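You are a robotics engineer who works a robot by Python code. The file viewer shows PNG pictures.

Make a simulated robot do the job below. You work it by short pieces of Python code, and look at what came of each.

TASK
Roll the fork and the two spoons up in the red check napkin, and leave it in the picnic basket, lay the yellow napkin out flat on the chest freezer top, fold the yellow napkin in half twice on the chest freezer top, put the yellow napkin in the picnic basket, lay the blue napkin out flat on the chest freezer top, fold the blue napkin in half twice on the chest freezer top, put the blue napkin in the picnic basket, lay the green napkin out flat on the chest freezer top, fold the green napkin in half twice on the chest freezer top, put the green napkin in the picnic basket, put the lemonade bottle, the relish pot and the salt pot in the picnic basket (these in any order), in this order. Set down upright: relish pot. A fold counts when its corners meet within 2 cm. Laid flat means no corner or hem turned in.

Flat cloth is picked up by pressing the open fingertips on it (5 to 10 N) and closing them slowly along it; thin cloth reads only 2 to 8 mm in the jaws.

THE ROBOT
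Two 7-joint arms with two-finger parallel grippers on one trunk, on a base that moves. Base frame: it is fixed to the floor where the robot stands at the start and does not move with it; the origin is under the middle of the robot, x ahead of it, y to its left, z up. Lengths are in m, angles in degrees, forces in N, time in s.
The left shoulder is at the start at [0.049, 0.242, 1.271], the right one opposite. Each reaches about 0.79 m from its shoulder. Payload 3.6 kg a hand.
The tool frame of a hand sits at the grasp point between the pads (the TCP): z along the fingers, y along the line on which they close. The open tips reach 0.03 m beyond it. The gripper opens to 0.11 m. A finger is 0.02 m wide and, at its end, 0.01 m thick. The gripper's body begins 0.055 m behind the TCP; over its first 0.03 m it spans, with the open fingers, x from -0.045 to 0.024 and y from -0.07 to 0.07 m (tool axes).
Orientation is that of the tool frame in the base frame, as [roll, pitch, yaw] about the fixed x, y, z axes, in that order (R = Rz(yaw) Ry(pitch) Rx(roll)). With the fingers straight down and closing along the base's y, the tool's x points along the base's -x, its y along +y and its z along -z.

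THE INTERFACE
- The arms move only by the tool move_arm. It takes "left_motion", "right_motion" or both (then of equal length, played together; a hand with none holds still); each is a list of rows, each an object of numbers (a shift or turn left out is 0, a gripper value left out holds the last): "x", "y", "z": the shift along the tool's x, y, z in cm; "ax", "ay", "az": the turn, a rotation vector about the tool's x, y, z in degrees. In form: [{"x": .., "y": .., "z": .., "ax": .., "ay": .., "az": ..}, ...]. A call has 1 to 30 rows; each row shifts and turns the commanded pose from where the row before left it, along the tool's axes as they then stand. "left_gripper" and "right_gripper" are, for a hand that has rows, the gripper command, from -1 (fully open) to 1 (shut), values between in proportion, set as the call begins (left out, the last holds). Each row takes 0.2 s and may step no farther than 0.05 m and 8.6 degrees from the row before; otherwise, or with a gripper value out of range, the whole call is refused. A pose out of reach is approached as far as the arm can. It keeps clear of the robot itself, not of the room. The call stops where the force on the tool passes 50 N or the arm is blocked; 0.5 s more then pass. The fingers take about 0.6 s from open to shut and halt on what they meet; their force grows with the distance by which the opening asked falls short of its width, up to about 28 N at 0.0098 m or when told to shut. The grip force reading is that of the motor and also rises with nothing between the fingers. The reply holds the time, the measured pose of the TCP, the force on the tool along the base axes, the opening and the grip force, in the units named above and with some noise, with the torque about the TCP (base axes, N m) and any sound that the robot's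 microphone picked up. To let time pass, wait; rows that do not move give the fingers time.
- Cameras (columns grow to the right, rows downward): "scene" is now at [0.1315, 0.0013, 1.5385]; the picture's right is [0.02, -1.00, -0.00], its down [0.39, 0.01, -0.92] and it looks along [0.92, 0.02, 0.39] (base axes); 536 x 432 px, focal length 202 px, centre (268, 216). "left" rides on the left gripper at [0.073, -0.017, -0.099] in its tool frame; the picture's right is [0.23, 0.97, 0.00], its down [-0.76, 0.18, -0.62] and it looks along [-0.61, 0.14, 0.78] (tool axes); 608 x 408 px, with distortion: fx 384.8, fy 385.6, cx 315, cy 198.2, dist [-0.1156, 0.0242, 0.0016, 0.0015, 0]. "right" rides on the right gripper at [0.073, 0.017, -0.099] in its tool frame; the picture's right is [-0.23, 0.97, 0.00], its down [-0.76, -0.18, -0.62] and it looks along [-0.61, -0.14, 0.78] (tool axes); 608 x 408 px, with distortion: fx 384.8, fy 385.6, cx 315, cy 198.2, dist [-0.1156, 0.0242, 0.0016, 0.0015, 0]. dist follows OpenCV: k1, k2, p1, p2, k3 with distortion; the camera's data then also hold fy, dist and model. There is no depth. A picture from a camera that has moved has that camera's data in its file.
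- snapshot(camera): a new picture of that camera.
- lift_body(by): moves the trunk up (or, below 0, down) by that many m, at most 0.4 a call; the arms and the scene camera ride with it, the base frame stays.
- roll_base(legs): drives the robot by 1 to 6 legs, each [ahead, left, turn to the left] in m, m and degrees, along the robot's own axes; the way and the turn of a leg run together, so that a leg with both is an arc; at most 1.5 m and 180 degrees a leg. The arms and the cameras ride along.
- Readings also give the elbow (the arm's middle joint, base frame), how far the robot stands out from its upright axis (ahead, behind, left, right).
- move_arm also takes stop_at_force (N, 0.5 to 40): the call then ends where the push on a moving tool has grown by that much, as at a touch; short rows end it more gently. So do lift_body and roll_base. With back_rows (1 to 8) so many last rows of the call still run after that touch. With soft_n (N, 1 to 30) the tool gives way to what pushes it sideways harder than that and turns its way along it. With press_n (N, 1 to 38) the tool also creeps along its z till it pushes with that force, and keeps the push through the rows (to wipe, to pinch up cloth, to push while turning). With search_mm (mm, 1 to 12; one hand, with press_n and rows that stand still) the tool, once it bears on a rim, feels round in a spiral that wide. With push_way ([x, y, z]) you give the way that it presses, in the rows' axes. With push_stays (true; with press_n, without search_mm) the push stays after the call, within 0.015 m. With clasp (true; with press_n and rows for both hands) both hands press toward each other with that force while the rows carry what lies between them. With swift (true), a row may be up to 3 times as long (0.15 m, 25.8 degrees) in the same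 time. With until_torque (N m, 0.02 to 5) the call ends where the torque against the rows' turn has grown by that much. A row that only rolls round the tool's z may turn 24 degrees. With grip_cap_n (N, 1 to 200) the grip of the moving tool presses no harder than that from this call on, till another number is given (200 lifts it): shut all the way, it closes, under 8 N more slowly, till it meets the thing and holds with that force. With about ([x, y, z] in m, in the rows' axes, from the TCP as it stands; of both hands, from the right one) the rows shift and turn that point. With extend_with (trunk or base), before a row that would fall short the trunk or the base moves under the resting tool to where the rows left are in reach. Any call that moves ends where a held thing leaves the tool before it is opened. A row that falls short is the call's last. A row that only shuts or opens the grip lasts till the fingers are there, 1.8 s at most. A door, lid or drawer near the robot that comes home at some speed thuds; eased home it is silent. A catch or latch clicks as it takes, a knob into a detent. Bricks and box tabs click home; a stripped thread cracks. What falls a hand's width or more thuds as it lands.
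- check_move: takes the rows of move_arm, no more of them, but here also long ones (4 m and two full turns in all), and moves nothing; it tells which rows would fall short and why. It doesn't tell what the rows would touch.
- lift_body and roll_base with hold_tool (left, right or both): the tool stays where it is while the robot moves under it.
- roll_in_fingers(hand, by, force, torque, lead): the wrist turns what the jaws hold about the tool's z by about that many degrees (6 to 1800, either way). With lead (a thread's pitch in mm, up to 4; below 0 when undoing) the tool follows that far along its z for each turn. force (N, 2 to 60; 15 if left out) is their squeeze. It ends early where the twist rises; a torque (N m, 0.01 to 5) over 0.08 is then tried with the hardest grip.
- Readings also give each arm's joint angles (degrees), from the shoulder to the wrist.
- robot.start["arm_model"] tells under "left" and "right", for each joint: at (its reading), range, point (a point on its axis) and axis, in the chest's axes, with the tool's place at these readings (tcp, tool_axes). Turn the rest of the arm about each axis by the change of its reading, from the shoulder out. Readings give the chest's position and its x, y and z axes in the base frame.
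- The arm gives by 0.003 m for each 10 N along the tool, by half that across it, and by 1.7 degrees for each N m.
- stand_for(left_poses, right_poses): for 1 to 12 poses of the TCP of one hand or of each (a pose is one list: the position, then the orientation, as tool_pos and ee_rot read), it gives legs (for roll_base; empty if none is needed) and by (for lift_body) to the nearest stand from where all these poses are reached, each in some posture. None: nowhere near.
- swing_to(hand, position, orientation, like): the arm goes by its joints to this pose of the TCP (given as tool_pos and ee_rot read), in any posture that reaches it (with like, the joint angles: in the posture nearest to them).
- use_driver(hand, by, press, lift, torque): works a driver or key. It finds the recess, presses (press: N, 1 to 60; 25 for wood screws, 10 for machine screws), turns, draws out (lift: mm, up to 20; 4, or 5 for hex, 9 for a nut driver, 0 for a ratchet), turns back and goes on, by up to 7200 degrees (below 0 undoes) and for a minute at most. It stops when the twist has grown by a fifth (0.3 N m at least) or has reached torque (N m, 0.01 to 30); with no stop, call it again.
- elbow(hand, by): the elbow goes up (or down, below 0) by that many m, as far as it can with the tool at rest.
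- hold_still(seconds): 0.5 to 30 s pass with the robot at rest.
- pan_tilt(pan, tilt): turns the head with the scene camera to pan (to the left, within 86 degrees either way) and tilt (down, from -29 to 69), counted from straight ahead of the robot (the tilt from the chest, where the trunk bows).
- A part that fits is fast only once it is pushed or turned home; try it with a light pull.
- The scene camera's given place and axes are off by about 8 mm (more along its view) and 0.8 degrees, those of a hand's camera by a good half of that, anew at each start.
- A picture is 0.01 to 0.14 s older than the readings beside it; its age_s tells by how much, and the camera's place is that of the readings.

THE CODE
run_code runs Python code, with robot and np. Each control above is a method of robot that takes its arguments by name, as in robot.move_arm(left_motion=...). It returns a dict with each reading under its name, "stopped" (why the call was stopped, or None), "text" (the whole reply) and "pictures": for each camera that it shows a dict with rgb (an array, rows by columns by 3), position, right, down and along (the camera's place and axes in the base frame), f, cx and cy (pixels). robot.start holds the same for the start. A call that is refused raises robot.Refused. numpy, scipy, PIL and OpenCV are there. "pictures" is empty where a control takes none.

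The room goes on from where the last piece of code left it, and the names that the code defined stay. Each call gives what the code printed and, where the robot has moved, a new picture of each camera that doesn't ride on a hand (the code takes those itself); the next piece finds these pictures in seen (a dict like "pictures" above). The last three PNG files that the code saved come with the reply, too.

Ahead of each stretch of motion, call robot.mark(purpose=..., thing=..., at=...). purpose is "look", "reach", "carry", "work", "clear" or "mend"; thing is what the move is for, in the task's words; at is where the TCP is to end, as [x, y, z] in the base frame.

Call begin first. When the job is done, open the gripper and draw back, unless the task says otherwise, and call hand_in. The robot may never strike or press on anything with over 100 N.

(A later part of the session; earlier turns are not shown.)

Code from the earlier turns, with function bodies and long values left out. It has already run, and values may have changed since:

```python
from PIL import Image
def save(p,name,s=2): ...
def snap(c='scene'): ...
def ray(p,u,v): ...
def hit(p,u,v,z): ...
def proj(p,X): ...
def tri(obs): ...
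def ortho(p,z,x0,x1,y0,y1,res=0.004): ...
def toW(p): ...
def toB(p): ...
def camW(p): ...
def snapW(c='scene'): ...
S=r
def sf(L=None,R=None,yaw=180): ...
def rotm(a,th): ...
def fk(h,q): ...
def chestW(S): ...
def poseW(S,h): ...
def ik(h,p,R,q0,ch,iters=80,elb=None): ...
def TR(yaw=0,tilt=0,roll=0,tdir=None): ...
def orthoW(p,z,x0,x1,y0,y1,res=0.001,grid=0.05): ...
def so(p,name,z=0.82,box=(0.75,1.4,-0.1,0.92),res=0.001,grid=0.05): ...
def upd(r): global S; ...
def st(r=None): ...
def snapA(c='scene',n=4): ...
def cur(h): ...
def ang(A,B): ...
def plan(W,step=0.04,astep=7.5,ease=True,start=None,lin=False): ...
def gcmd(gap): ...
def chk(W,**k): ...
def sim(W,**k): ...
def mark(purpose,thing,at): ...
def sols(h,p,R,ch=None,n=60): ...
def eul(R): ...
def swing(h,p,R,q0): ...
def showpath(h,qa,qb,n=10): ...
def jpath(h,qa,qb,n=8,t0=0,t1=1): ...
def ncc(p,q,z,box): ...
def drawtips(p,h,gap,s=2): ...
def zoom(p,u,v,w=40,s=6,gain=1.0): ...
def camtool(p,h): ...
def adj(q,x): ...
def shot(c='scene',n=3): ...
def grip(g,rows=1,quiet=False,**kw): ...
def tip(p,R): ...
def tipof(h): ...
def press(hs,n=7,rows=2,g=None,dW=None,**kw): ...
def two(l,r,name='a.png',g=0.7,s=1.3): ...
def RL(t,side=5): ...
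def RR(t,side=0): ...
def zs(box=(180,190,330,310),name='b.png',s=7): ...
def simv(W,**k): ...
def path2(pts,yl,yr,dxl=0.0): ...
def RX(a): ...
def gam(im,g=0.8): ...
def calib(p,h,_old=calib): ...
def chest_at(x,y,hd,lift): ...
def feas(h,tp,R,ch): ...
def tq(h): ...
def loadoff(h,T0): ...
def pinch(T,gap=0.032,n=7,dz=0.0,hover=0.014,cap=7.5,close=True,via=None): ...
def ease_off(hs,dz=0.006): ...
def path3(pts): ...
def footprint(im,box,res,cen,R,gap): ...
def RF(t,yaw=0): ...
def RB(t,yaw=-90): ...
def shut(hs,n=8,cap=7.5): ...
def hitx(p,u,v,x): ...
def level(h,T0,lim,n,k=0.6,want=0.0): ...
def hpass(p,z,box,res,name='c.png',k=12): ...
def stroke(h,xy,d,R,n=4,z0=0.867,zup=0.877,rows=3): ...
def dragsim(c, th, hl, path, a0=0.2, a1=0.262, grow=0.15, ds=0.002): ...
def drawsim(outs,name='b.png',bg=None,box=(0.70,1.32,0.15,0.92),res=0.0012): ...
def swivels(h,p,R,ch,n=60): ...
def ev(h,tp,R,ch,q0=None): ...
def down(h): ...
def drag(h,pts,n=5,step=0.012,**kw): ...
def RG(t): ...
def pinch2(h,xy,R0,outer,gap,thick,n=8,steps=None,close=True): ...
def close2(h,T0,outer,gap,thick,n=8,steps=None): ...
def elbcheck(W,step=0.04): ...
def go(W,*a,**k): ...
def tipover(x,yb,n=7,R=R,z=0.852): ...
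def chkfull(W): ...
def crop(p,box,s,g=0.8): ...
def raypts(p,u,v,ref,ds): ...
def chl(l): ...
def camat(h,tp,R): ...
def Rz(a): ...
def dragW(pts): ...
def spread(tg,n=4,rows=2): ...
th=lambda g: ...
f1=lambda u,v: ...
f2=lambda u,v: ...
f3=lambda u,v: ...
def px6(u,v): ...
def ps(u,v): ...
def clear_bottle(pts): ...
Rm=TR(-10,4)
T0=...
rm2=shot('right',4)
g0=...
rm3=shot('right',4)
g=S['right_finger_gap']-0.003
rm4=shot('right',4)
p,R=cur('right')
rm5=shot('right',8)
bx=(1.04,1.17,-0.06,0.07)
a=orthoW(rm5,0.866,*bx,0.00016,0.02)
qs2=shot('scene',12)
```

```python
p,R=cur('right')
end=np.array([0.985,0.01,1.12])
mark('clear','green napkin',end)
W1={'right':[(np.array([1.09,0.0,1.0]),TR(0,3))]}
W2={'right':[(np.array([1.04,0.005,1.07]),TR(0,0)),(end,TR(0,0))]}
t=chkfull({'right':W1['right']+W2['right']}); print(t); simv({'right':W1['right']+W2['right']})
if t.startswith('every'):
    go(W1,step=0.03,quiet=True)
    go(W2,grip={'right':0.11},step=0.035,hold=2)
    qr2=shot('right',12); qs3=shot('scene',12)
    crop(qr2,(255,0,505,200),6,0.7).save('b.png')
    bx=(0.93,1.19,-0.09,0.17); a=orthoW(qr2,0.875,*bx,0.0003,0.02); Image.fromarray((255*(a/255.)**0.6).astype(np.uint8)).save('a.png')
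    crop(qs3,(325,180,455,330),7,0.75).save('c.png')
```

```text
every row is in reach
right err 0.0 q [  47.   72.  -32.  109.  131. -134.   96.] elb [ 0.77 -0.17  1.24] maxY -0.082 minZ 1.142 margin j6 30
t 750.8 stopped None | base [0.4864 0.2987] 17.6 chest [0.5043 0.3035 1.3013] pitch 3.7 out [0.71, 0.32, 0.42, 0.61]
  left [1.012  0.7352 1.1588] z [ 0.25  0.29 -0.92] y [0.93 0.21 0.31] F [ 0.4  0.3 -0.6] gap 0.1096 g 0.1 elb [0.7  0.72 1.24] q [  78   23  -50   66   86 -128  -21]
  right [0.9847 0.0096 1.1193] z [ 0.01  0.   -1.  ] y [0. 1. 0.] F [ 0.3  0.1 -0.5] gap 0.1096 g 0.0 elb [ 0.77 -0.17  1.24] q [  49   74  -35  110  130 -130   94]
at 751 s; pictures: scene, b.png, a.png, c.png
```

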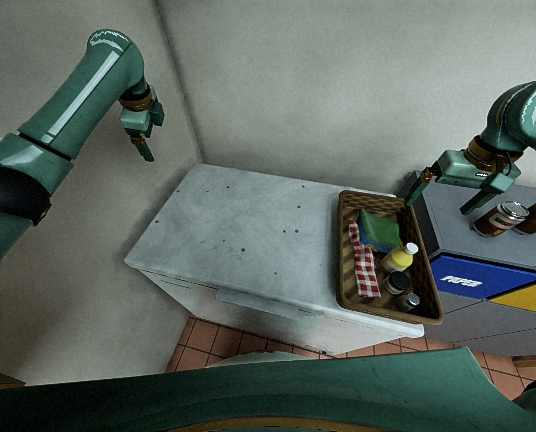

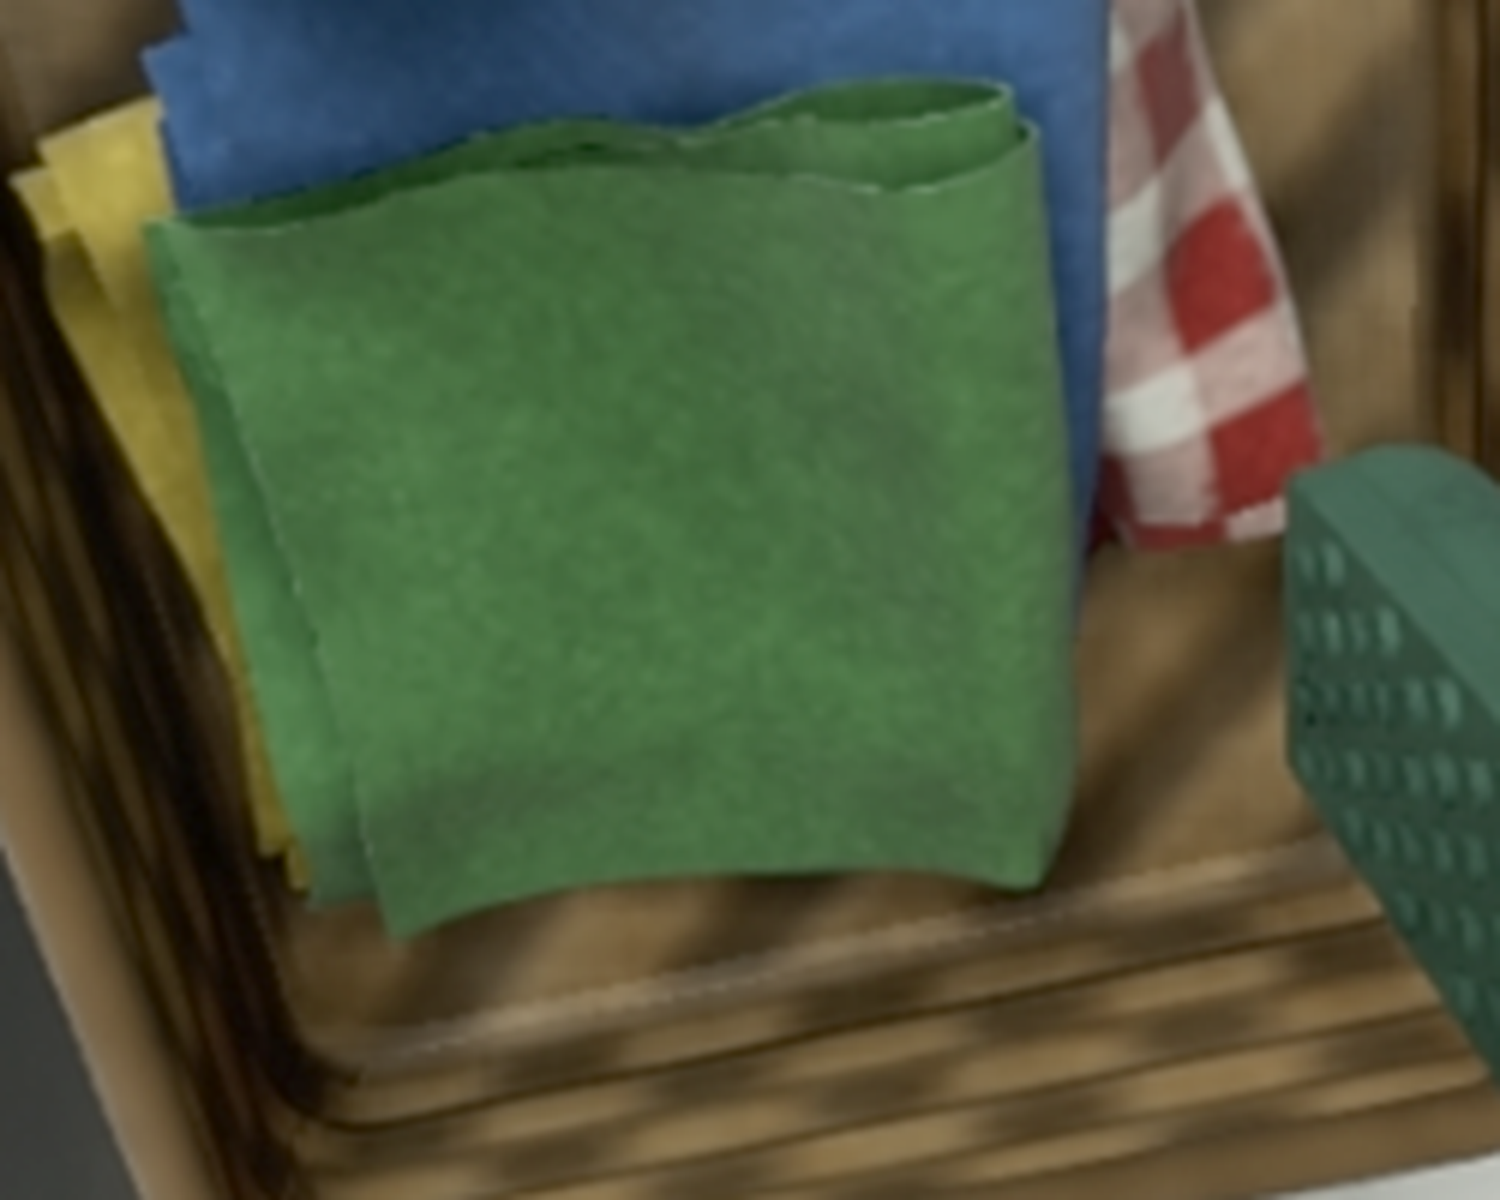

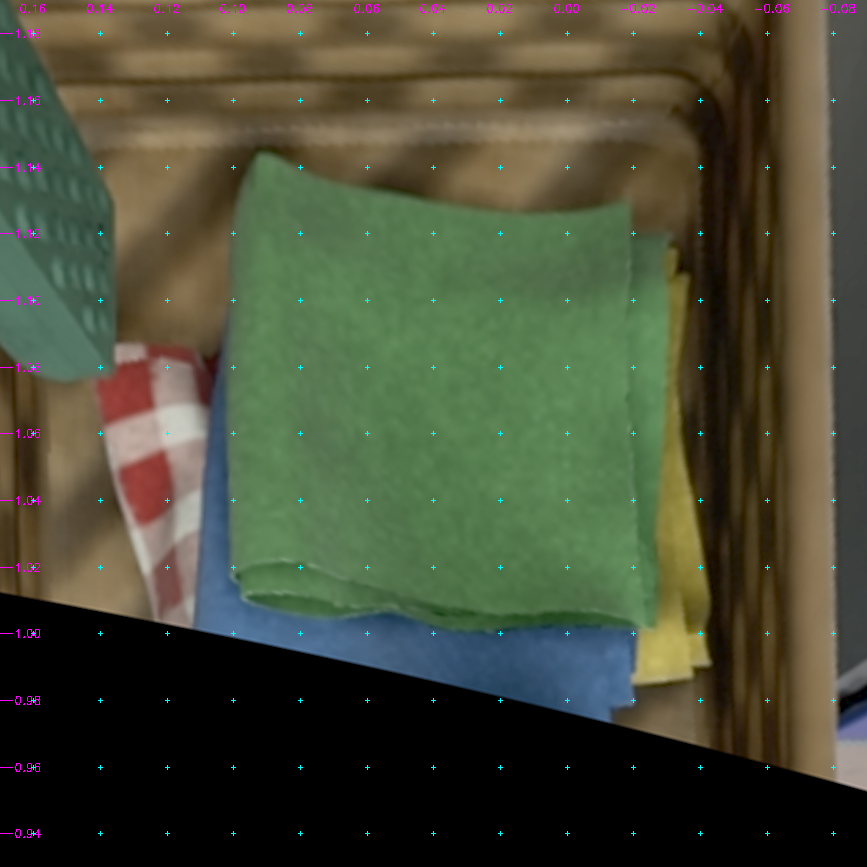

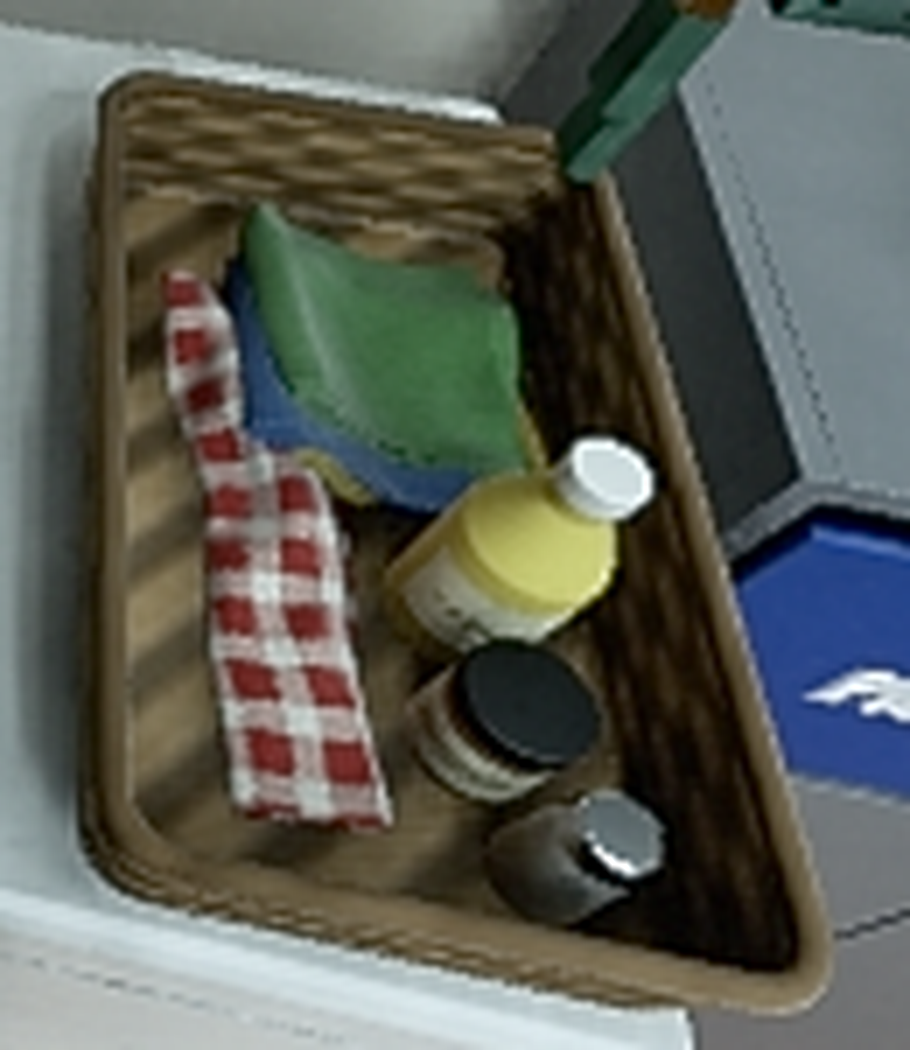

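Request:
hand_in()

```text
Handed in.
```

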